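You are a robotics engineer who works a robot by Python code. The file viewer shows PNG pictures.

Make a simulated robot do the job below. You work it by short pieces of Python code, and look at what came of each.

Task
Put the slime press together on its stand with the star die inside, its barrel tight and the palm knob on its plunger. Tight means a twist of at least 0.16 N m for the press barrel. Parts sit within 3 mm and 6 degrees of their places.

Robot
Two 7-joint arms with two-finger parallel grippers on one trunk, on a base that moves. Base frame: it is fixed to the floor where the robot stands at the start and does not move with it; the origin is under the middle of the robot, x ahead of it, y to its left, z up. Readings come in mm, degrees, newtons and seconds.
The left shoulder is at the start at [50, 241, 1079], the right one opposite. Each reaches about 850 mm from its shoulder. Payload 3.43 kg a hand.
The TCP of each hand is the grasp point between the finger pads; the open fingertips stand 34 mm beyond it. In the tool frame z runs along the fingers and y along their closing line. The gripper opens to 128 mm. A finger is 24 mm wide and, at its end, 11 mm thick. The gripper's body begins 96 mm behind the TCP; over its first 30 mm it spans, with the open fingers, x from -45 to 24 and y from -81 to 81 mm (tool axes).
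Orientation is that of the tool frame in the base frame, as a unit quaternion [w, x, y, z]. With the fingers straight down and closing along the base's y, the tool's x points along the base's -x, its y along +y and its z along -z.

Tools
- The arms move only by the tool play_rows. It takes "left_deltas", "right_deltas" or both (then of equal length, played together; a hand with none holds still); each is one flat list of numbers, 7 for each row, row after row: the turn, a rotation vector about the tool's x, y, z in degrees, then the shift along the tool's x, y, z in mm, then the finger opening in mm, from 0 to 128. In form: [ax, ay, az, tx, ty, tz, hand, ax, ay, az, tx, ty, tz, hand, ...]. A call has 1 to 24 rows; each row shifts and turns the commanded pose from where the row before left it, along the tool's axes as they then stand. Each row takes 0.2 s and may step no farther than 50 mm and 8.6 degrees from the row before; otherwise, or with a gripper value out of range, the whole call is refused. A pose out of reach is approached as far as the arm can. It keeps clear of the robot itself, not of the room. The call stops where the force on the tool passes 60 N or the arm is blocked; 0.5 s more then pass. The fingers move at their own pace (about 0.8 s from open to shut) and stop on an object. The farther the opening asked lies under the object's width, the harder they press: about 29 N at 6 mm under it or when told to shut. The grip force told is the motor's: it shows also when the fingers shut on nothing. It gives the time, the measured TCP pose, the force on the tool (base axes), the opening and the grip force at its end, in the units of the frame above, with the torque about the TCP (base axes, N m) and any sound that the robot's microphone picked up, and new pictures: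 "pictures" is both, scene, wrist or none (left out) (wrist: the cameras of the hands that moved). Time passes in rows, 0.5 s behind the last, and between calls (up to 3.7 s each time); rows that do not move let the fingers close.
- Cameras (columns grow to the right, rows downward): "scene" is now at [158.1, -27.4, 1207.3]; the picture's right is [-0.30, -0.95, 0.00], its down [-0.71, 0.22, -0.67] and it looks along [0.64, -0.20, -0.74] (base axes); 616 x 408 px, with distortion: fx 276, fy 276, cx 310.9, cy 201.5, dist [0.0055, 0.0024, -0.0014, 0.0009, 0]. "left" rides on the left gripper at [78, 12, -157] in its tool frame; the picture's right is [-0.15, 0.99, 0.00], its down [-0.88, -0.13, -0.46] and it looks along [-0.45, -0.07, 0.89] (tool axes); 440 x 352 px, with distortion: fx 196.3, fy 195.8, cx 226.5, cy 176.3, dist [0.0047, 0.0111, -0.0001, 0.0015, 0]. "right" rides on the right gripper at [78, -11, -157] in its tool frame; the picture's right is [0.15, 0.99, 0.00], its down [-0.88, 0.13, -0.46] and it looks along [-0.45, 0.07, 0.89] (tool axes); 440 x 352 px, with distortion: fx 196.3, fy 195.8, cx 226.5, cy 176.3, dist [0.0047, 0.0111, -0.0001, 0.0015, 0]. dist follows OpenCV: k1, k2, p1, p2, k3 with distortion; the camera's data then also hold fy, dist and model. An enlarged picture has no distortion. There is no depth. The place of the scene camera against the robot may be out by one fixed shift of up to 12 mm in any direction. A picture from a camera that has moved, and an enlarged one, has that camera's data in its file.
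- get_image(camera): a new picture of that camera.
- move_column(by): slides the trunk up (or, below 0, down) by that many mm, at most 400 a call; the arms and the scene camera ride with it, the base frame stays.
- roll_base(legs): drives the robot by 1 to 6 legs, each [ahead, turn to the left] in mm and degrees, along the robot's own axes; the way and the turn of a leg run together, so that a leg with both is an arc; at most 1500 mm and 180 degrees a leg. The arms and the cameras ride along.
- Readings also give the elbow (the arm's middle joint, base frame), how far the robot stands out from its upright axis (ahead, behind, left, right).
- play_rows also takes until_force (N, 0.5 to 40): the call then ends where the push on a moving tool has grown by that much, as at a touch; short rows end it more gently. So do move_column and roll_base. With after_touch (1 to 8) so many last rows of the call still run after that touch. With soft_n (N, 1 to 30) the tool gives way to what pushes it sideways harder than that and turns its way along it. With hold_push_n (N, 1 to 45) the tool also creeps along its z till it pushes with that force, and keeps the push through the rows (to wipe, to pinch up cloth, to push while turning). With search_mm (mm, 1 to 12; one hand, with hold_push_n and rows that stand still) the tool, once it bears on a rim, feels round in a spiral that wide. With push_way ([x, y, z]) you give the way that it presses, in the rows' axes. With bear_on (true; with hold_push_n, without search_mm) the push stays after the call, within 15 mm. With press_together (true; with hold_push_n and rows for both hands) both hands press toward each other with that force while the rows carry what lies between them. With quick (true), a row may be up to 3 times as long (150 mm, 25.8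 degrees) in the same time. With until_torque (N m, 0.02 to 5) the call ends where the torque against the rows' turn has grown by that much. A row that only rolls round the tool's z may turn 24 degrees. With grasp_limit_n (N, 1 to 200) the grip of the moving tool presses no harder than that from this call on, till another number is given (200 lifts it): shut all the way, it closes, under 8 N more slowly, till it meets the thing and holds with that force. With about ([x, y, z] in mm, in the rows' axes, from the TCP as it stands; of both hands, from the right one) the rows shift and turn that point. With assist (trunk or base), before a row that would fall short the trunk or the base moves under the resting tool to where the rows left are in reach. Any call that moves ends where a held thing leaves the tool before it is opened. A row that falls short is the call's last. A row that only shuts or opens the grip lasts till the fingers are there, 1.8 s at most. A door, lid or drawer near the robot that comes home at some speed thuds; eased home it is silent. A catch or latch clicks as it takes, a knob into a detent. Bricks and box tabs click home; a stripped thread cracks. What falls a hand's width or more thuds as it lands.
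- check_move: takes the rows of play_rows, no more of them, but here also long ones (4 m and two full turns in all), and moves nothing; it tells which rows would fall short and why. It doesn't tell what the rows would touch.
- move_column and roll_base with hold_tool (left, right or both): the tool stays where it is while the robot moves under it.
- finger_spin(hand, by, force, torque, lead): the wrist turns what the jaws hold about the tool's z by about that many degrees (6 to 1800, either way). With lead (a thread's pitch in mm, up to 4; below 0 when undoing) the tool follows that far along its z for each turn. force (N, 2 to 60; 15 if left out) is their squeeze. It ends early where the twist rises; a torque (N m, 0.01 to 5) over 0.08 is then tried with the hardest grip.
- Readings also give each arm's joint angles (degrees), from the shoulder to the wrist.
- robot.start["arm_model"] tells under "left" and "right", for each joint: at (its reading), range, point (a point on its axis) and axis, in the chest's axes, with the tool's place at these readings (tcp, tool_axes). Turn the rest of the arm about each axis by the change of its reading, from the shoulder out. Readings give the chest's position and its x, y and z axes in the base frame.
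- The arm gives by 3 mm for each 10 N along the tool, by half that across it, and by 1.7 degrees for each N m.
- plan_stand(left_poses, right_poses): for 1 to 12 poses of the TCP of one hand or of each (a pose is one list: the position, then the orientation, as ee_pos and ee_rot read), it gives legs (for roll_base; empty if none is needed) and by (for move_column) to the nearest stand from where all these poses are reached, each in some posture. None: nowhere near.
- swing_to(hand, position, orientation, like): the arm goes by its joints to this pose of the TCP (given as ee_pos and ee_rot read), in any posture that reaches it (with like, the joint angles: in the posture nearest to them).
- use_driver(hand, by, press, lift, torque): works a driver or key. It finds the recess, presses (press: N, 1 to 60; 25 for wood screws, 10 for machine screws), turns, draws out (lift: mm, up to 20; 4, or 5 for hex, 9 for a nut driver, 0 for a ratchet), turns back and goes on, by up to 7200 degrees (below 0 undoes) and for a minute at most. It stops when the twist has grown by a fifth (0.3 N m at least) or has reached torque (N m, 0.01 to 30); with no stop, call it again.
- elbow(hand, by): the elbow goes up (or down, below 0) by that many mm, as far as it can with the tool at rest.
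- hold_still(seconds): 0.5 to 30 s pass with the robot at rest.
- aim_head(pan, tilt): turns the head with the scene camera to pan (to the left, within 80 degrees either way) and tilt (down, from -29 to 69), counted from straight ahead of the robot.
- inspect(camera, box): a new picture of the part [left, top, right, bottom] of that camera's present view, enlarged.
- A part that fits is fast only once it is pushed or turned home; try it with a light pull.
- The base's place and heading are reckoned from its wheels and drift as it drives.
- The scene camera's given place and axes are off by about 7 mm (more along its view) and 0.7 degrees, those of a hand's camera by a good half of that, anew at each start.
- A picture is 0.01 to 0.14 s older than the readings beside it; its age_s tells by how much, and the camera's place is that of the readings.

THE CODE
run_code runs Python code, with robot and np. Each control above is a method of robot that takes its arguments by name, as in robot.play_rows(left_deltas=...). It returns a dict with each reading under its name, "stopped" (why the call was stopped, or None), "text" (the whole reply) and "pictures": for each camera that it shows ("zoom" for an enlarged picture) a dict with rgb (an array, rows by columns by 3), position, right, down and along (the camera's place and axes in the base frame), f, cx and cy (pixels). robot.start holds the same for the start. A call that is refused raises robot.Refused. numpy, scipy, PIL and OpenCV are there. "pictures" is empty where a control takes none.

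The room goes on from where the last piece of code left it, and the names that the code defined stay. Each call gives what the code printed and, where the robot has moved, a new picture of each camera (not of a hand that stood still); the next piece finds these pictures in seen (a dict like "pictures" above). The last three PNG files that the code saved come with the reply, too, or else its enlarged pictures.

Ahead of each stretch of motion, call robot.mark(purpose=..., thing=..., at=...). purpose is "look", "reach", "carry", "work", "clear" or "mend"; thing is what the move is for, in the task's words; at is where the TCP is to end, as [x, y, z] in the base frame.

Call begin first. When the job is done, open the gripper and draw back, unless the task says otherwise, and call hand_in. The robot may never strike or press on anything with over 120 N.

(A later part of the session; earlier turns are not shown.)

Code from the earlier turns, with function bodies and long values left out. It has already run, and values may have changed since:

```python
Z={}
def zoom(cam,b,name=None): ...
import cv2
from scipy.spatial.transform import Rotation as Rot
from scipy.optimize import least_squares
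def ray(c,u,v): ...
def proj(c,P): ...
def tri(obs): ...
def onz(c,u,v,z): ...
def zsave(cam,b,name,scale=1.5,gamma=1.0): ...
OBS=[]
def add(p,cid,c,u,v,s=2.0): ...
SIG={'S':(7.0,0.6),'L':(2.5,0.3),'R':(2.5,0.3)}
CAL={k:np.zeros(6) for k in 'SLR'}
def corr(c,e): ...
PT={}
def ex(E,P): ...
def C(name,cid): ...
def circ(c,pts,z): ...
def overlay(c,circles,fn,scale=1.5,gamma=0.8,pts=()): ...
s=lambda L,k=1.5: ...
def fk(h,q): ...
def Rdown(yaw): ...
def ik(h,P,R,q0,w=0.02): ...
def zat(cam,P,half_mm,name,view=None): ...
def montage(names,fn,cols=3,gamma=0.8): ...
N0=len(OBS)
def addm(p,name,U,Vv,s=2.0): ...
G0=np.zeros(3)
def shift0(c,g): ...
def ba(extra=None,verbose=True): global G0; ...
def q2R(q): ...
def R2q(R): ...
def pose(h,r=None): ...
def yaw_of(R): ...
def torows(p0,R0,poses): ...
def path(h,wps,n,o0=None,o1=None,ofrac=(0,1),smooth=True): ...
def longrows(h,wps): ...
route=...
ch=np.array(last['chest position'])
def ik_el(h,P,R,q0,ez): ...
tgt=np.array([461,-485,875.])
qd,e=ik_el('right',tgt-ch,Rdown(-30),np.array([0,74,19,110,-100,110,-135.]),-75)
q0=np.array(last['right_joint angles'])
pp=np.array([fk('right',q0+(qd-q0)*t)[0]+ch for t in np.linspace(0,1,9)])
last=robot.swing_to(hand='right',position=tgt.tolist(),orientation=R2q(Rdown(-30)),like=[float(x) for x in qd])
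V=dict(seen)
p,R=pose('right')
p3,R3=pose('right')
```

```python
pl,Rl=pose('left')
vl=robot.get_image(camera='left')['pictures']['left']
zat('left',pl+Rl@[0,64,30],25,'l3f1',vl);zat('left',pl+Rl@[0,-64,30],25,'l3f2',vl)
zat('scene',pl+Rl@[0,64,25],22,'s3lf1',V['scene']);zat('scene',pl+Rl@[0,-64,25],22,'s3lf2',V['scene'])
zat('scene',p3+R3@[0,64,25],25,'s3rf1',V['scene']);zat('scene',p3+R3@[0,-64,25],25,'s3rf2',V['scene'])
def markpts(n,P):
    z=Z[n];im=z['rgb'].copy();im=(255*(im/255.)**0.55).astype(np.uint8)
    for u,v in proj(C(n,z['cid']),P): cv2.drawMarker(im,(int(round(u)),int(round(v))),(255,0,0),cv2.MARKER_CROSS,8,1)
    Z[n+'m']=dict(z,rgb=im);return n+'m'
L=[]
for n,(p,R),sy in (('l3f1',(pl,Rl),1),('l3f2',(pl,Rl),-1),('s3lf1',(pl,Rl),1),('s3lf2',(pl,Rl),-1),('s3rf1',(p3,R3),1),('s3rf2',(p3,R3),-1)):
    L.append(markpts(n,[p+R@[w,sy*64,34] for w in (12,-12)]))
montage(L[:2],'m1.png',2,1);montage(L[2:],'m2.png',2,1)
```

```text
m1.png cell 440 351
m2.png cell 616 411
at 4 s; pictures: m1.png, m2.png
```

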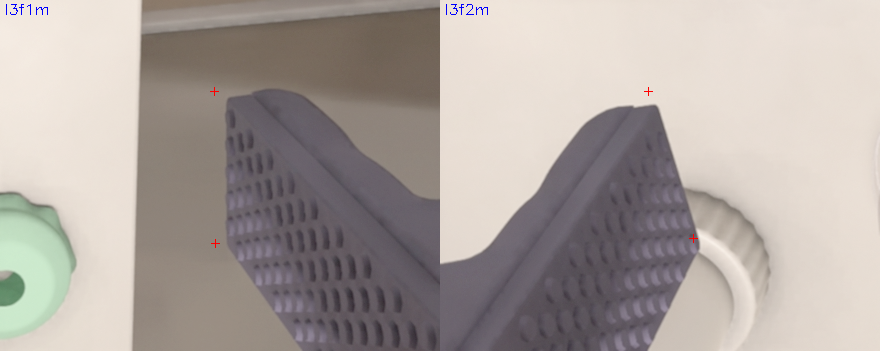

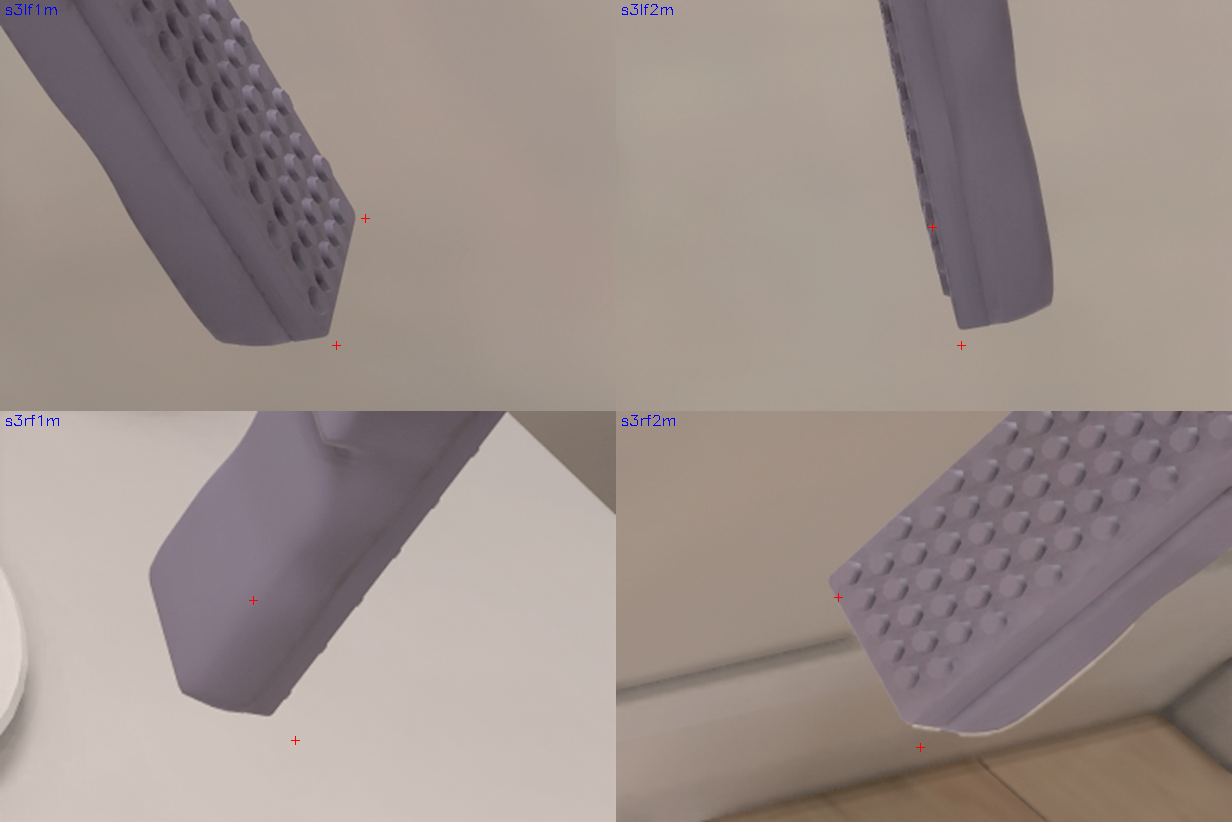

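```python
FO=[('r3f1',p3,R3,1,1,224,113),('r3f1',p3,R3,-1,1,181,255),('r3f2',p3,R3,1,-1,203,114),('r3f2',p3,R3,-1,-1,205,264),
('l3f1',pl,Rl,1,1,227,98),('l3f1',pl,Rl,-1,1,227,244),('l3f2',pl,Rl,1,-1,217,104),('l3f2',pl,Rl,-1,-1,259,248),
('s3lf1',pl,Rl,1,1,328,336),('s3lf1',pl,Rl,-1,1,356,214),('s3lf2',pl,Rl,1,-1,959-616,330),
('s3rf1',p3,R3,1,1,271,717-411),('s3rf2',p3,R3,1,-1,909-616,725-411),('s3rf2',p3,R3,-1,-1,828-616,581-411)]
FO=[(dict((k,v) for k,v in Z[n].items() if k!='rgb'),)+tuple(a) for n,*a in FO]
def exf(E,P):
    r=ex(E,P)
    for c,p,R,sx,sy,u,v in FO:
        X=p+R@[sx*11.6,sy*64.8,34];cc=corr(c,E[c['cid']]);s=0.7*c['f']/((X-cc['position'])@cc['along'])
        r+=list((proj(cc,X)[0]-[u,v])/s)
    return r
ba(exf);print(np.round(exf(CAL,PT)[7:],1).reshape(-1,2).tolist())
d=PT['die']
print('die top',circ(C('r3die','R'),[(129,160),(241,48),(355,158),(243,271)],d[2]))
overlay(C('s2die','S'),[(d[0],d[1],d[2],44),(d[0],d[1],d[2]-10,44),(d[0],d[1],d[2]-16,36)],'o1.png')
b=PT['blue'];overlay(C('s2blue','S'),[(b[0],b[1],b[2],44),(b[0],b[1],b[2]-10,44),(b[0],b[1],b[2]-16,36)],'o2.png',gamma=0.5)
```

```text
g [-2.04  0.23 -0.02]
S [-1.03  2.64 20.78 -0.52  0.34 -0.2 ] [1.12 0.96 0.61 0.14 0.11 0.06]
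L [-3.19 -1.71 -5.58  0.22 -0.34  0.11] [0.6  0.72 0.76 0.16 0.1  0.08]
R [ 2.41 -3.87  1.96 -0.09 -0.12  0.24] [0.53 0.54 0.56 0.09 0.08 0.08]
blue [599.3 -79.6 774.5] [0.7 0.4 0.8] S0.2 L0.4 R1.0 S0.5 R1.5 L1.1
brown [ 411.7 -237.7  779.7] [0.6 0.7 1.2] S0.2 R1.3 L1.0 L0.0
die [ 455.7 -476.6  774.6] [0.4 0.6 0.7] S0.9 L0.1 S0.2 R0.4 R0.3
knob [ 689.  -417.1  783.2] [1.7 1.8 2. ] S0.3 L0.9 L0.2 R0.4 S0.3
neck [467.4 -24.1 833.3] [0.7 0.4 1.1] S0.2 L0.3 S0.3 R0.6 L0.5
peg [ 427.6 -377.9  815.5] [0.4 0.5 0.7] S0.4 L0.1 R0.1 S0.4
phead [434.3 107.8 789.5] [0.8 0.6 1.4] S0.2 L0.2 R1.8 S0.9 R1.5
ptop [434.3 107.7 873.9] [0.7 0.6 1.1] S1.1 L0.9 R1.9 S0.4 R0.6
red [ 603.  -326.7  774.6] [0.6 0.5 0.7] S0.1 L0.3 R0.2 L0.6 R0.3 S0.6
sBR [494.7 -82.5 770.4] [0.9 0.5 1.2] S0.5 R1.3 S0.1 R0.9
sFL [441.4  34.8 770.4] [0.8 0.5 1.1] S0.4 L0.5 S1.0 R0.8 L0.5
sFR [434.7 -79.3 770.4] [0.7 0.5 1.1] S0.4 L0.5 R1.0 S0.3 R0.8
tFL [378.5 152.2 757.6] [1.7 2.2 3. ] S0.4 L0.4 R0.5
tFR [ 336.3 -587.   757.4] [0.9 1.9 3. ] S0.6 R0.5 R0.2
[[0.1, -0.4], [-0.2, -0.4], [0.4, -0.0], [0.2, -0.5], [-0.2, 0.5], [-0.2, 0.6], [-0.2, 0.2], [-0.0, -0.7], [-0.3, -0.0], [-0.2, -0.1], [-0.0, 0.2], [0.1, 0.1], [-0.2, -0.2], [0.2, -0.2]]
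die top (array([ 455.8, -476.5,   43.8]), array([-0.1,  0.1, -0.1,  0.1]))
at 4 s; pictures: o1.png, o2.png
```

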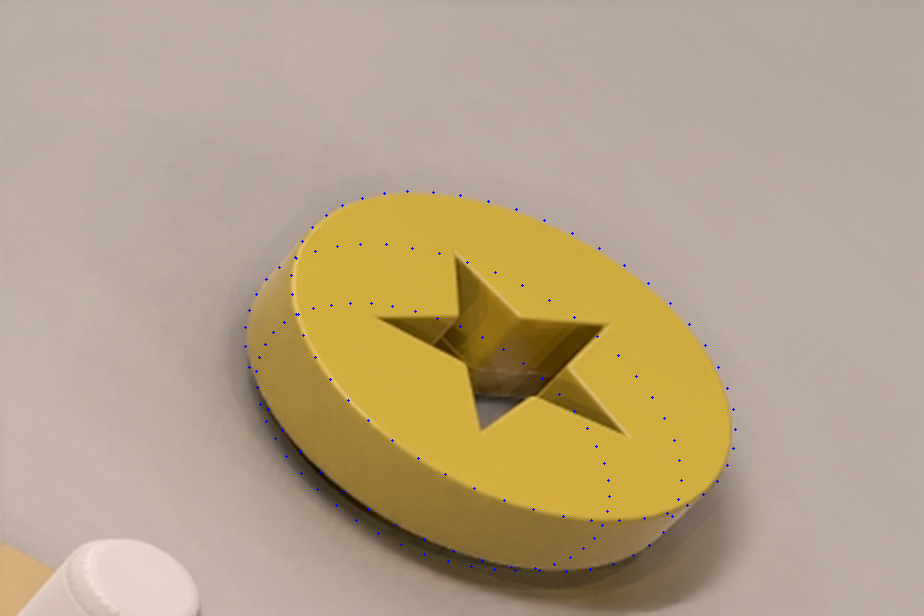

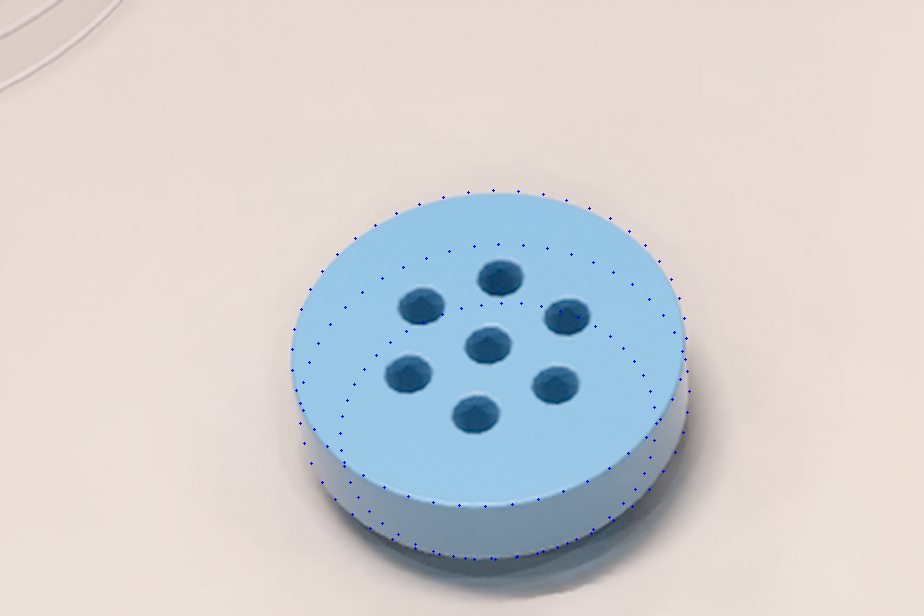

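```python
def play(**k):
    global last
    last=robot.play_rows(**k)
    keys=['time','stopped']+[h+s for h in('left','right') if h+'_deltas' in k for s in('_ee_pos','_ee_rot','_wrist_force','_wrist_torque','_opening','_finger_force','_joint angles')]
    known=('time','left_','right_','trunk','robot x','stands','chest','head')
    for a in keys: print(a,last[a])
    for l in last['text'].split('\n'):
        if not l.startswith(known): print('>>',l)
    return last
D=PT['die']
robot.mark(purpose='reach',thing='star die',at=[D[0],D[1],799.])
n=9
rr=path('right',[[D[0],D[1],845,-30],[D[0],D[1],799,-30]],n,o1=58,ofrac=(0,.6))
ll=path('left',[[440,225,980,-20]],n,o1=50)
print(robot.check_move(right_deltas=rr,left_deltas=ll)['text'])
play(right_deltas=rr,left_deltas=ll,pictures='both')
p,R=pose('right')
zat('right',D,40,'r4die',last['pictures']['right']);zat('scene',D,40,'s4die',last['pictures']['scene'])
montage(['r4die','s4die'],'m1.png',2,0.7)
```

```text
right max step 11.0 mm 0.1 deg
left max step 36.0 mm 2.8 deg
every row is in reach
time 6.2
stopped None
left_ee_pos [437.8, 223.7, 977.6]
left_ee_rot [0.001, 0.173, 0.985, 0.0]
left_wrist_force [0.0, 0.2, -0.8]
left_wrist_torque [0.0, -0.02, 0.03]
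left_opening 49.4
left_finger_force 0.1
left_joint angles [105.6, 58.4, -77.5, 128.2, 112.8, -104.5, 53.7]
right_ee_pos [456.3, -476.8, 798.1]
right_ee_rot [0.001, 0.259, 0.966, 0.0]
right_wrist_force [0.0, 0.7, -1.3]
right_wrist_torque [0.01, -0.04, -0.03]
right_opening 57.8
right_finger_force 0.0
right_joint angles [-16.2, 74.3, 19.1, 111.9, -103.4, 97.6, -133.8]
>> left joints allow a turn about the tool's z of: [230.0, -120.0]
>> right joints allow a turn about the tool's z of: [310.0, -40.0]
m1.png cell 616 411
at 6 s; pictures: scene, right, left, m1.png
```

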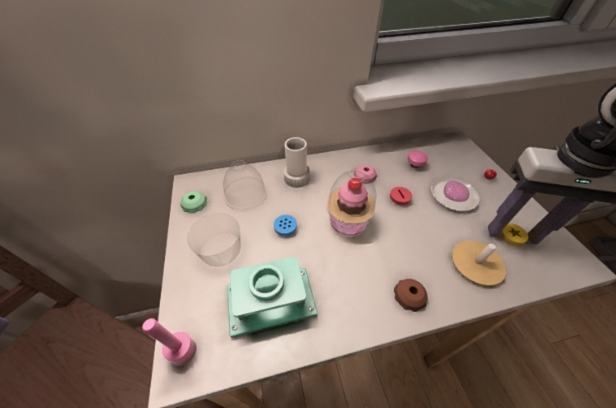

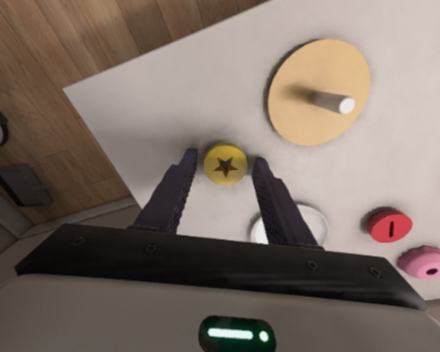

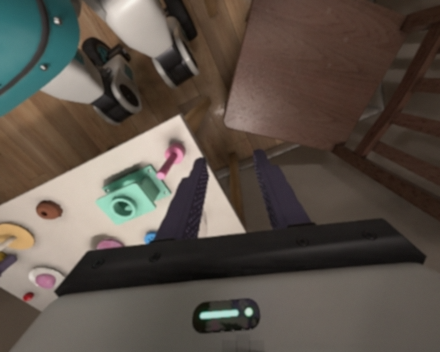

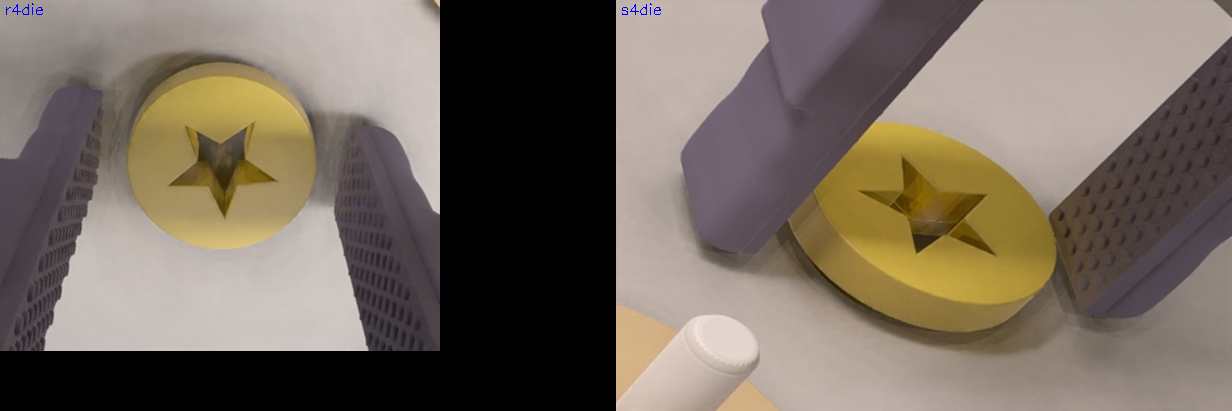

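```python
addm('die','r4die',np.mean([185,255,278,225,168]),np.mean([124,121,181,219,185]),3)
print(np.round(onz(C('r4die','R'),OBS[-1][3],OBS[-1][4],D[2]),1))
play(right_deltas=[0,0,0,0,0,0,36],pictures='none')
for rt in ([[456,-477,880,-30],[560,-400,930,-20],[560,-150,930,0],[467,-24,900,0]],
           [[456,-477,860,-30],[467,-24,900,0]],
           [[456,-477,860,-30],[440,-300,880,0],[467,-24,900,30]],
           [[456,-477,860,-30],[640,-450,920,0],[600,-100,920,0],[467,-24,900,0]]):
    print(robot.check_move(right_deltas=longrows('right',rt))['text'])
ch=np.array(last['chest position'])
for yaw in (0,30):
  for ez in (-40,-20,0,20,40):
    q,e=ik_el('right',np.array([467,-24,895])-ch,Rdown(yaw),np.array([85,16,-75,110,-90,105,-86.]),ez);print(yaw,ez,np.round(q),round(e,1))
```

```text
[ 453.1 -475.2  774.6]
time 6.8
stopped None
right_ee_pos [456.3, -476.8, 798.1]
right_ee_rot [0.001, 0.259, 0.966, 0.0]
right_wrist_force [-0.2, -0.5, 0.1]
right_wrist_torque [0.0, 0.0, 0.0]
right_opening 42.8
right_finger_force 18.8
right_joint angles [-16.3, 74.2, 19.1, 111.9, -103.4, 97.6, -133.8]
>> right joints allow a turn about the tool's z of: [310.0, -40.0]
right hand would fall short: row 4 (row 4: joint 1, 2 at its end (1 is at the shoulder); short by 119.0 mm and 0.0 degrees; another posture of the arm reaches the last pose; with assist the robot looks for a place from which the rows are in reach)
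every row is in reach
every row is in reach
every row is in reach
0 -40 [ 81.  16. -71. 112. -92. 108. -86.] 0.0
0 -20 [ 85.  18. -75. 112. -89. 104. -86.] 0.0
0 0 [ 89.  18. -79. 112. -87. 100. -86.] 0.0
0 20 [ 93.  19. -83. 112. -84.  96. -86.] 0.0
0 40 [ 98.  19. -88. 112. -82.  92. -87.] 0.0
30 -40 [  81.   16.  -71.  112.  -92.  108. -116.] 0.0
30 -20 [  85.   18.  -75.  112.  -89.  104. -116.] 0.0
30 0 [  89.   18.  -79.  112.  -87.  100. -116.] 0.0
30 20 [  93.   19.  -83.  112.  -84.   96. -116.] 0.0
30 40 [  98.   19.  -88.  112.  -82.   92. -117.] 0.0
at 7 s; pictures: scene, right
```

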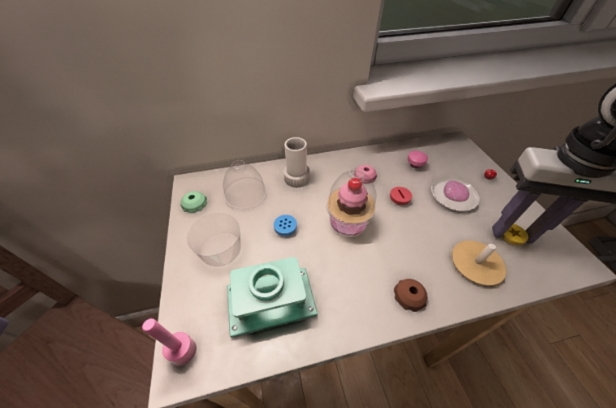

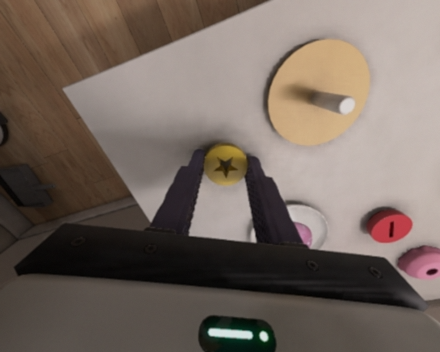

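```python
print('r4 circle',circ(C('r4die','R'),[(127,165),(222,76),(317,165),(222,249)],774.6))
print(Z['r4die']['position'],Z['r3die']['position'],Z['r4die']['age_s'])
V=dict(seen);vl=robot.get_image(camera='left')['pictures']['left']
p,R=pose('right');print(p+R@[78,-11,-157],V['right']['position'])
zat('right',D,36,'r5die',V['right']);zat('right',PT['peg'],30,'r5peg',V['right']);zat('right',PT['red'],40,'r5red',V['right'])
zat('left',[467,-24,800],75,'l5stand',vl);zat('left',[434,108,830],60,'l5pl',vl);zat('left',PT['brown'],50,'l5brown',vl)
montage(['r5die','r5peg','r5red','l5stand','l5pl','l5brown'],'m1.png',3,0.7)
```

```text
r4 circle (array([ 453.3, -475.3,   43.6]), array([ 0., -0.,  0., -0.]))
[ 380.7 -447.2  955.8] [ 388.2 -456.2 1033.4] 0.018
[ 382.95609185 -447.2222855   954.94332929] [ 380.7 -447.2  955.8]
m1.png cell 440 351
at 7 s; pictures: m1.png
```

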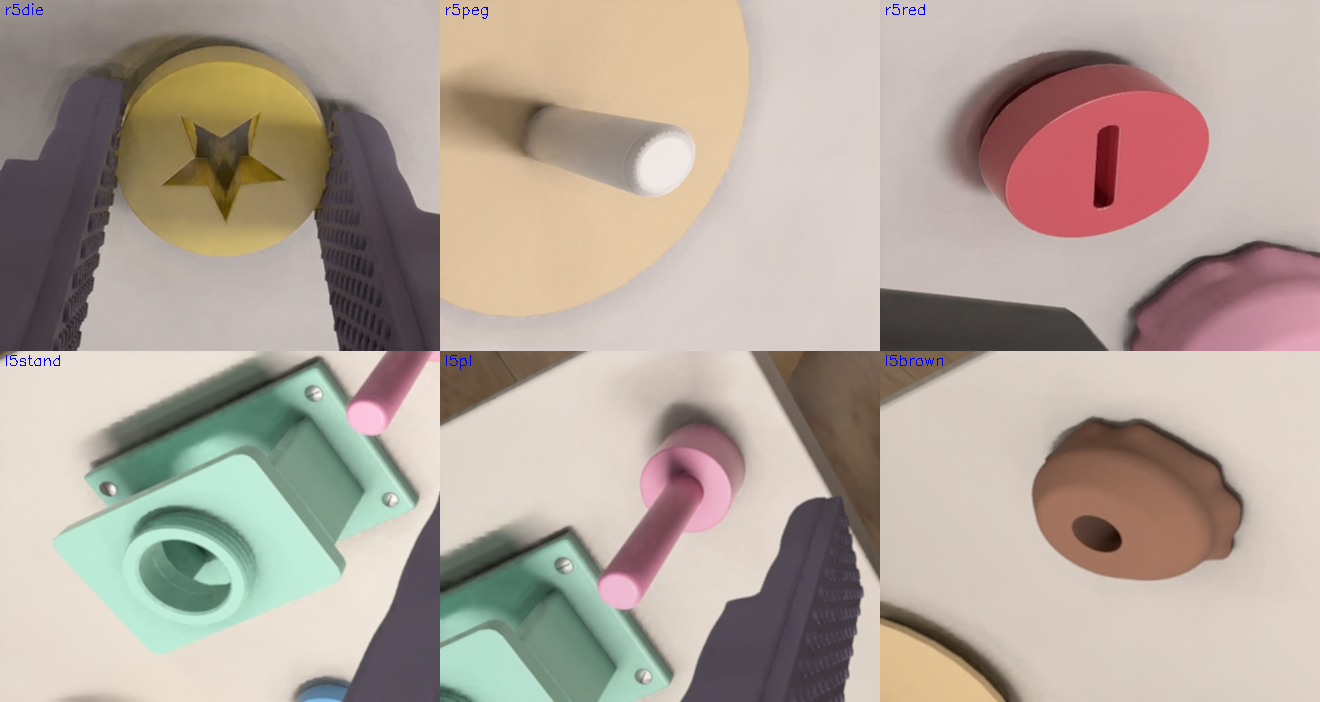

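```python
addm('peg','r5peg',665,166,3);addm('red','r5red',1106,167,3)
addm('sFR','l5stand',108,489);addm('sFL','l5stand',314,393);addm('sBL','l5stand',390,499);addm('neck','l5stand',184,576)
addm('ptop','l5pl',620,591);addm('phead','l5pl',686,489);addm('brown','l5brown',1096,534);addm('sBL','l2stand',365,236)
MOUNT={'R':np.array([78,-11.4,-157.]),'L':np.array([78,11.6,-157.])}
def toolcam(z,R):
    d=dict(z);d['position']=MOUNT[z['cid']].copy()
    for k in('right','down','along'): d[k]=R.T@z[k]
    return d
def fproj(c,e,dv,X):   # fast projection with mount error e and view noise dv
    B=c['_B'];B2=B@e[1];q=B2.T@(X-(c['position']+B@e[0]+dv));x,y=q[0]/q[2],q[1]/q[2]
    if c.get('dist') is not None:
        k1,k2,p1,p2,_=c['dist'];r2=x*x+y*y;k=1+k1*r2+k2*r2*r2;x,y=x*k+2*p1*x*y+p2*(r2+2*x*x),y*k+p1*(r2+2*y*y)+2*p2*x*y
    return np.array([x*c['f']+c['cx'],y*c.get('fy',c['f'])+c['cy']])
def prep(c):
    B=np.stack([c['right'],c['down'],c['along']],1).astype(float);U,_,Vt=np.linalg.svd(B);c['_B']=U@Vt;return c
VN={}
def vkey(c): return tuple(np.round(c['position'],1))
def ba(verbose=True,extra=ex):
    global G0
    names=sorted({o[0] for o in OBS});views=sorted({vkey(o[2]) for o in OBS});x0=[]
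    for o in OBS: prep(o[2])
    for n in names:
        ob=[(corr(o[2],CAL[o[1]]),o[3],o[4]) for o in OBS if o[0]==n]
        x0+=list(PT[n] if n in PT else (tri(ob)[0] if len(ob)>1 else onz(*ob[0],780)))
    x0=np.r_[np.concatenate([CAL[k] for k in 'SLR']),G0,x0,np.zeros(3*len(views))];m=21+3*len(names)
    FF=[(prep(toolcam(c,R)),np.array([sx*11.6,sy*64.8,34]),u,v,0.4) if c['cid']!='S' else (prep(dict(c)),p+R@[sx*11.6,sy*64.8,34],u,v,1.5) for c,p,R,sx,sy,u,v in FO]
    vk=[vkey(o[2]) for o in OBS]
    def un(x): return {k:x[6*i:6*i+6] for i,k in enumerate('SLR')},x[18:21],{n:x[21+3*i:24+3*i] for i,n in enumerate(names)},{v:x[m+3*i:m+3+3*i] for i,v in enumerate(views)}
    def res(x):
        E,g,P,W=un(x);r=[];EE={k:(e[:3],Rot.from_rotvec(np.radians(e[3:])).as_matrix()) for k,e in E.items()}
        Rg=Rot.from_euler('z',g[2],degrees=True).as_matrix()
        for i,(p,cid,c,u,v,s) in enumerate(OBS):
            X=P[p] if i>=N0 else Rg.T@(P[p]-[g[0],g[1],0])
            r+=list((fproj(c,EE[cid],W[vk[i]],X)-[u,v])/s)
        for k in 'SLR': r+=list(E[k][:3]/SIG[k][0])+list(E[k][3:]/SIG[k][1])
        r+=list(g/[3,3,.3])+list(x[m:]/1.0)+list(extra(E,P))
        for c,X,u,v,s in FF: r+=list((fproj(c,EE[c['cid']],0,X)-[u,v])/(s*c['f']/((X-c['position'])@c['along'])))
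        return np.array(r)
    s=least_squares(res,x0,loss='soft_l1',f_scale=2)
    E,G0,P,W=un(s.x);CAL.update(E);PT.update(P);VN.update(W)
    sE,sg,sP,_=un(np.sqrt(np.diag(np.linalg.pinv(s.jac.T@s.jac))));r=res(s.x)
    if verbose:
        print('g',np.round(G0,2),'view noise',np.round(np.std(s.x[m:]),2))
        for k in E: print(k,np.round(E[k],2),np.round(sE[k],2))
        for n in names: print(n,np.round(P[n],1),np.round(sP[n],1),' '.join('%s%.1f'%(o[1],np.hypot(*r[2*i:2*i+2])) for i,o in enumerate(OBS) if o[0]==n))
def C(name,cid=None):
    z=Z[name] if isinstance(name,str) else name;c=corr(z,CAL[cid or z['cid']]);c['position']=c['position']+VN.get(vkey(z),0);return c
def TC(name,R): return corr(toolcam(Z[name],R),CAL[Z[name]['cid']])
ba()
for zt in (23,24,25): print(zt,circ(TC('r5die',R),[(118,160),(222,61),(329,160),(222,256)],zt),np.round(onz(TC('r5die',R),np.mean([181,260,287,227,163]),np.mean([116,113,180,223,184]),zt),1))
```

```text
g [-1.97 -0.08 -0.01] view noise 0.39
S [-0.74  2.73 20.33 -0.54  0.32 -0.18] [1.39 1.26 0.83 0.17 0.13 0.08]
L [-3.02 -2.98 -5.14  0.16 -0.35  0.1 ] [0.49 0.58 0.6  0.14 0.11 0.08]
R [ 1.09 -2.9   1.57  0.09 -0.02  0.2 ] [0.52 0.55 0.53 0.14 0.12 0.08]
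blue [598.6 -79.8 774.4] [0.8 0.6 1. ] S0.1 L0.1 R0.3 S0.1 R0.3 L0.5
brown [ 411.3 -238.2  779.2] [0.6 0.8 1.2] S0.3 R0.3 L0.3 L0.2 L0.3
die [ 455.  -476.8  774.4] [0.7 0.8 1. ] S0.6 L0.1 S0.1 R0.1 R0.3 R1.0
knob [ 687.9 -416.5  783.6] [1.8 1.8 2.2] S0.1 L0.8 L0.1 R0.1 S0.3
neck [466.8 -24.1 833.1] [0.7 0.6 1.1] S0.3 L0.1 S0.4 R0.1 L0.6 L0.3
peg [ 427.  -378.2  815. ] [0.6 0.7 0.9] S0.1 L0.3 R0.1 S0.1 R0.4
phead [433.5 107.6 789.7] [0.8 0.7 1.2] S0.6 L0.3 R0.5 S0.4 R0.5 L0.3
ptop [433.6 107.5 874.1] [0.7 0.7 1. ] S0.6 L0.4 R0.2 S0.3 R0.4 L0.5
red [ 602.4 -326.8  774.4] [0.8 0.7 1. ] S0.2 L0.3 R0.4 L0.4 R0.2 S0.1 R0.3
sBL [500.6  31.  769.9] [1.  1.1 2.3] L0.5 L0.4
sBR [494.2 -82.8 770.1] [0.9 0.7 1.1] S0.2 R0.4 S0.1 R0.1
sFL [440.7  34.7 770.2] [0.8 0.7 1.1] S0.3 L0.3 S0.5 R0.3 L0.2 L0.2
sFR [434.1 -79.5 770.1] [0.7 0.7 1.1] S0.3 L0.3 R0.3 S0.1 R0.0 L0.3
tFL [378.2 152.2 756.8] [1.7 2.3 3. ] S0.3 L0.4 R0.4
tFR [ 335.7 -588.   756.7] [1.1 2.1 3. ] S0.7 R0.3 R0.3
23 (array([ 1.6, -0.3, 43. ]), array([-0.1,  0.1, -0.1,  0.1])) [ 1.7 -0.3 23. ]
24 (array([ 1.2, -0.2, 43.3]), array([-0.1,  0.1, -0.1,  0.1])) [ 1.2 -0.2 24. ]
25 (array([ 0.7, -0.2, 43.5]), array([-0.1,  0.1, -0.1,  0.1])) [ 0.8 -0.1 25. ]
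at 7 s; pictures: none, as the robot has not moved
```

```python
NK=PT['neck'].copy()
die_t=np.array([1.2,-0.2,24])
hov=NK-Rdown(0)@die_t;hov[2]=895
rr=path('right',[[457,-470,858,-30],[460,-390,893,-24],[465,-150,903,-6],[hov[0],hov[1],hov[2],0]],17,o0=36)
more=torows(hov,Rdown(0),[(w[:3],Rdown(w[3]),36) for w in [[467,-24,867,0],[467,-24,920,0],[728,-138,930,0],[728,-138,838,0],[728,-138,955,0],[467,-24,955,0],[467,-24,900,0]]])
t=robot.check_move(right_deltas=rr+more)['text'];print(t)
if t.startswith('every'):
    robot.mark(purpose='carry',thing='star die',at=[hov[0],hov[1],867.])
    play(right_deltas=rr,pictures='both')
```

```text
right max step 45.5 mm 3.4 deg
every row is in reach
time 11.2
stopped None
right_ee_pos [468.1, -24.9, 897.5]
right_ee_rot [0.001, -0.001, 1.0, 0.001]
right_wrist_force [-0.5, -0.2, -0.3]
right_wrist_torque [0.01, -0.02, -0.01]
right_opening 42.5
right_finger_force 28.1
right_joint angles [89.1, 18.6, -78.8, 112.3, -86.6, 100.2, -86.1]
>> right joints allow a turn about the tool's z of: [260.0, -80.0]
at 11 s; pictures: scene, right
```

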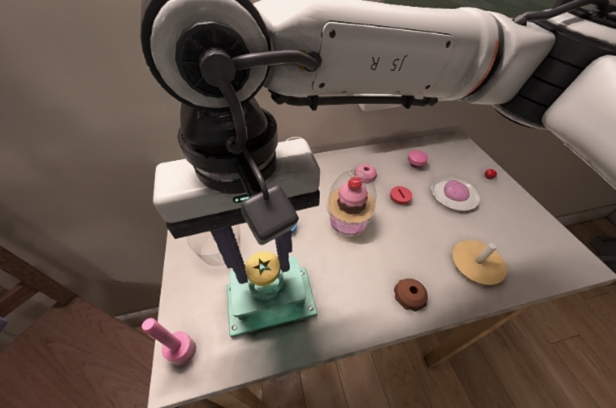

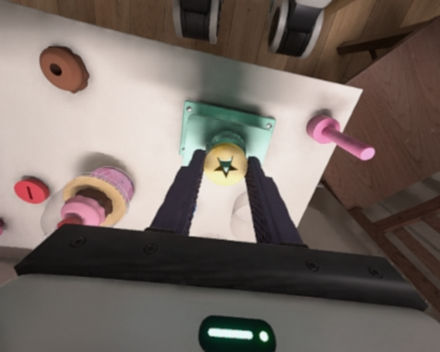

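```python
V=dict(seen);vl=robot.get_image(camera='left')['pictures']['left'];p,R=pose('right')
dP=p+R@die_t;print('die top pred',dP)
zat('right',[462,-24,835],62,'r6',V['right']);zat('scene',[467,-24,850],50,'s6',V['scene']);zat('left',[467,-24,850],50,'l6',vl)
cs=[(dP[0],dP[1],dP[2],44),(NK[0],NK[1],NK[2],47.5),(NK[0],NK[1],NK[2],38.2)]
overlay(C('r6'),cs,'o1.png',2.2,0.7,pts=[PT['sFR'],PT['sFL']]);overlay(C('s6'),cs,'o2.png',1.5,0.7);overlay(C('l6'),cs,'o3.png',2,0.7)
```

```text
die top pred [466.94835705 -25.05434894 873.49729401]
at 11 s; pictures: o1.png, o2.png, o3.png
```

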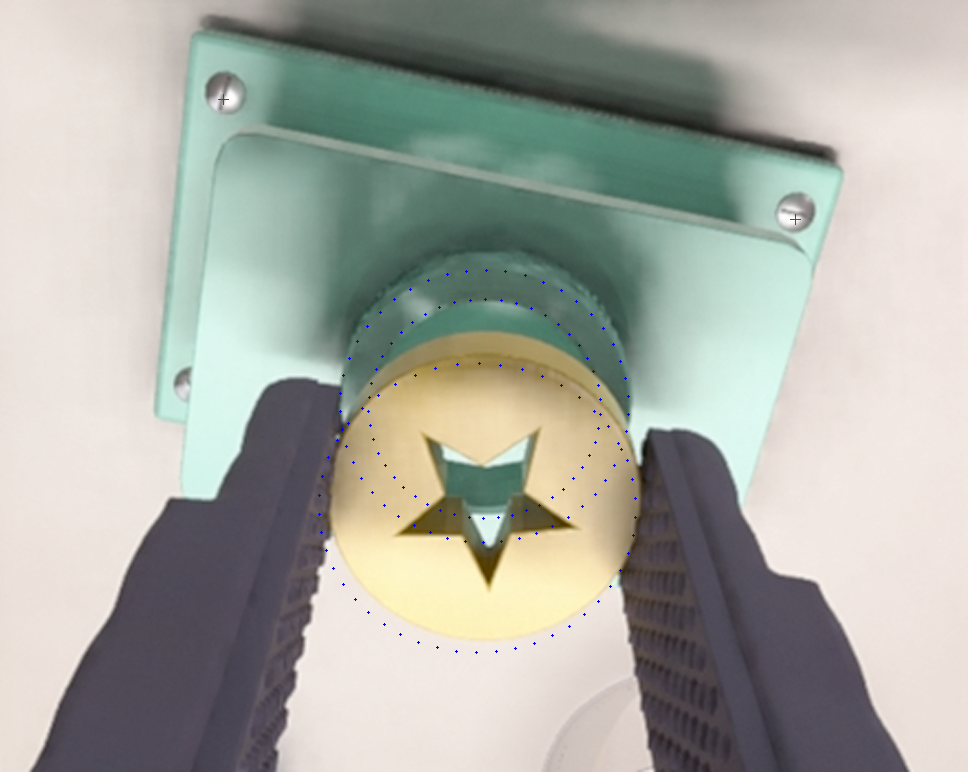

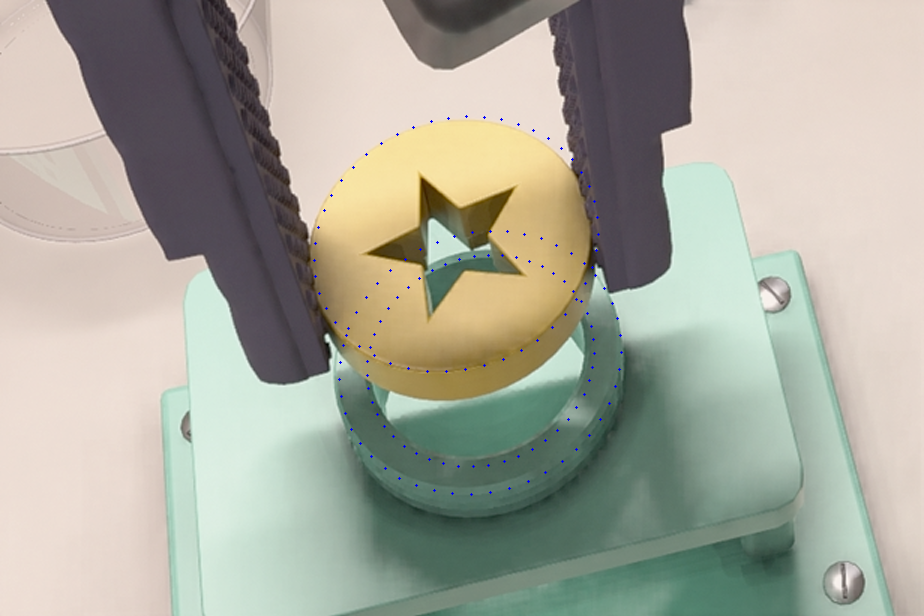

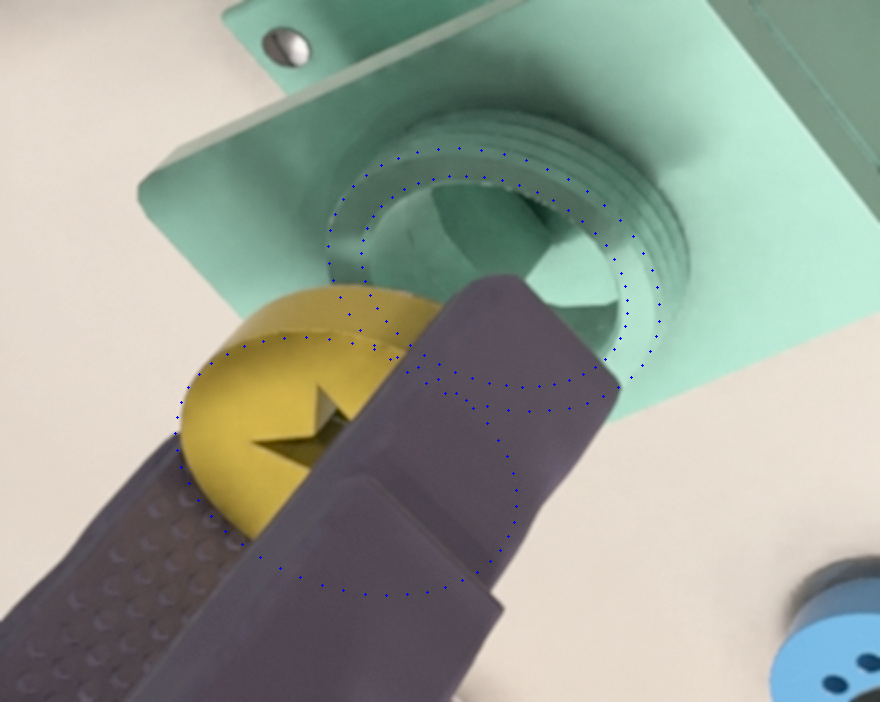

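```python
rows=[0,0,0,0,0.6,5,36]+[0,0,0,0,0,5,36]*3+[0,0,0,0,0,3,36]+[0,0,0,0,0,2,36]*5
play(right_deltas=rows,until_force=4,pictures='both')
zat('scene',[467,-24,840],45,'s7',last['pictures']['scene']);zat('left',[467,-24,840],45,'l7',vl)
p,R=pose('right');cs=[(NK[0],NK[1],NK[2]+10,44),(NK[0],NK[1],NK[2],44)]
overlay(C('s7'),cs,'o2.png',1.5,0.7);overlay(C('l7'),cs,'o3.png',2,0.7)
```

```text
time 13.7
stopped stopped in row 10 (right hand): the force on the tool changed by as much as was asked; the commanded pose now lies on the row's line, as far along as the tool got
right_ee_pos [467.6, -23.8, 868.0]
right_ee_rot [0.001, -0.001, 1.0, 0.001]
right_wrist_force [-0.1, 0.0, 0.8]
right_wrist_torque [0.01, -0.03, -0.02]
right_opening 42.5
right_finger_force 27.9
right_joint angles [86.3, 18.9, -81.5, 113.0, -90.4, 98.0, -86.3]
>> right joints allow a turn about the tool's z of: [260.0, -80.0]
>> stopped in row 10 (right hand): the force on the tool changed by as much as was asked; the commanded pose now lies on the row's line, as far along as the tool got
at 14 s; pictures: scene, right, o2.png, o3.png
```

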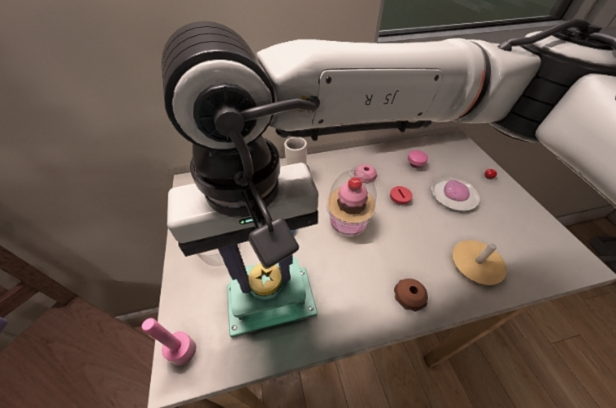

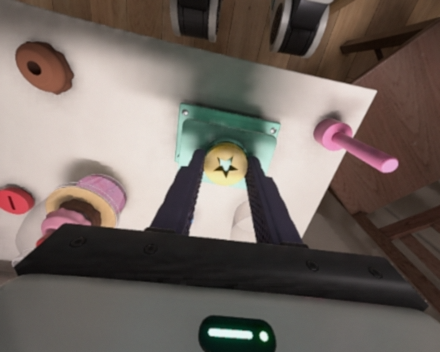

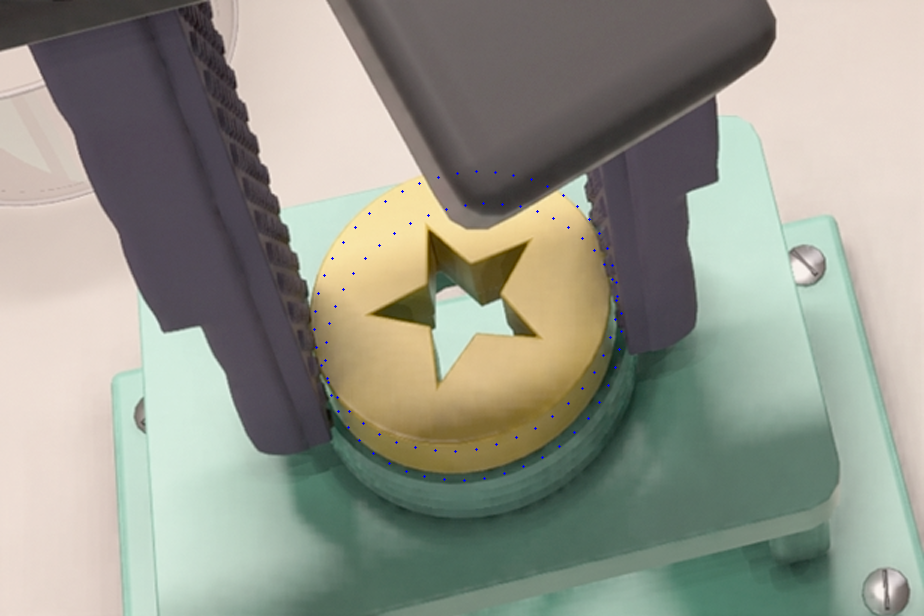

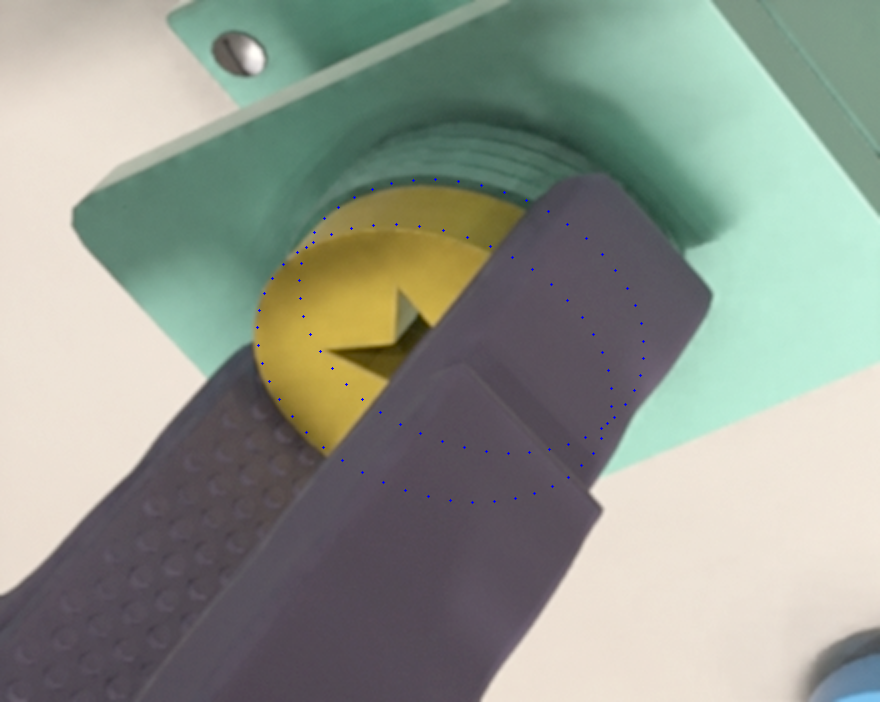

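```python
def C0(name,cid): return shift0(C(name,cid),G0)
def fitcirc(obs,z0,fixz=False):
    # obs: list of (cam, pixel list) on one level circle
    def f(x):
        r=[]
        for c,pts in obs:
            for u,v in pts: r.append(np.linalg.norm(onz(c,u,v,x[2])[:2]-x[:2])-x[3]/2)
        return np.r_[r,(x[2]-z0)*(10 if fixz else 0.01)]
    c,pts=obs[0];m=np.mean([onz(c,u,v,z0) for u,v in pts],0)
    s_=least_squares(f,[m[0],m[1],z0,40]);return np.round(s_.x,1),np.round(np.abs(s_.fun).max(),2)
s3=lambda L:[(u-616,v-411) for u,v in L]
l2=lambda L:[(u-880,v-351) for u,v in L]
print('top outer',fitcirc([(C0('barrel2','S'),s([(304,124),(415,61),(523,114),(410,179)])),(C('s3barrel'),s3([(846,511),(922,463),(997,506),(920,556)])),(C('l2barrel'),l2([(1133,572),(1120,540),(1080,616),(1118,603)]))],855))
print('top inner',fitcirc([(C0('barrel2','S'),s([(318,122),(415,68),(507,114),(412,169)])),(C('s3barrel'),s3([(855,510),(922,467),(987,506),(920,548)])),(C('l2barrel'),l2([(1124,572),(1112,543),(1080,608)]))],855))
print('base',fitcirc([(C0('barrel2','S'),s([(318,535),(370,570),(440,581),(520,563),(571,518)])),(C('s3barrel'),s3([(848,770),(890,799),(935,806),(990,792),(1018,762)])),(C('r2barrel'),l2([(1036,432),(1065,398),(1100,390),(1145,402),(1169,432)])),(C0('Lbarrel','L'),[(155,125),(180,107),(208,102),(255,119),(281,160)])],759.5))
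print('collar top',fitcirc([(C0('barrel2','S'),s([(304,420),(350,477),(440,492),(530,466),(570,410)])),(C('s3barrel'),s3([(839,695),(880,742),(930,751),(990,735),(1020,690)])),(C('r2barrel'),l2([(1032,478),(1060,441),(1100,430),(1150,445),(1177,485)]))],786))
```

```text
top outer (array([ 723.9, -137.1,  855.2,   44.3]), np.float64(0.58))
top inner (array([ 723. , -136.7,  856.2,   38.1]), np.float64(0.54))
base (array([ 723.7, -137.6,  761.4,   59. ]), np.float64(1.4))
collar top (array([ 726.3, -138. ,  782.7,   58.4]), np.float64(1.31))
at 14 s; pictures: none, as the robot has not moved
```

```python
robot.mark(purpose='clear',thing='star die',at=[467.6,-23.8,905.])
play(right_deltas=[0,0,0,0,0,0,60],pictures='none')
BR=np.array([723.7,-137.2,855.3])
rr=path('right',[[472,-26,905,0],[540,-56,932,0],[680,-118,930,0],[BR[0]-2,BR[1]+1,908,0],[BR[0],BR[1],893,0]],12,o0=60,o1=72)
t=robot.check_move(right_deltas=rr+[0,0,0,0,0,53,72])['text'];print(t)
if t.startswith('every'):
    robot.mark(purpose='reach',thing='press barrel',at=[BR[0],BR[1],840.])
    play(right_deltas=rr,pictures='both')
    V=last['pictures']
    zat('right',BR-[0,0,20],50,'r8',V['right']);zat('scene',[467,-24,840],45,'s8',V['scene']);zat('left',[467,-24,840],45,'l8',vl)
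    overlay(C('r8'),[(BR[0],BR[1],BR[2],44),(BR[0],BR[1],BR[2],37.5),(BR[0],BR[1],760,59)],'o1.png',2,0.9)
    overlay(C('s8'),cs,'o2.png',1.5,0.7);overlay(C('l8'),cs,'o3.png',2,0.7)
```

```text
time 14.5
stopped None
right_ee_pos [466.1, -25.0, 868.4]
right_ee_rot [0.001, -0.001, 1.0, 0.001]
right_wrist_force [0.1, -1.7, 0.4]
right_wrist_torque [0.03, -0.02, -0.02]
right_opening 60.2
right_finger_force 0.0
right_joint angles [86.3, 18.8, -81.5, 113.1, -90.4, 98.0, -86.0]
>> right joints allow a turn about the tool's z of: [260.0, -80.0]
right max step 41.7 mm 0.2 deg
every row is in reach
time 17.3
stopped None
right_ee_pos [725.0, -137.7, 891.4]
right_ee_rot [-0.001, 0.004, 1.0, -0.004]
right_wrist_force [0.4, 1.1, -1.0]
right_wrist_torque [0.02, 0.03, 0.02]
right_opening 71.9
right_finger_force 0.0
right_joint angles [92.8, 14.0, -85.0, 50.3, -91.8, 96.4, -143.4]
>> right joints allow a turn about the tool's z of: [310.0, -20.0]
at 17 s; pictures: scene, right, o1.png, o2.png, o3.png
```

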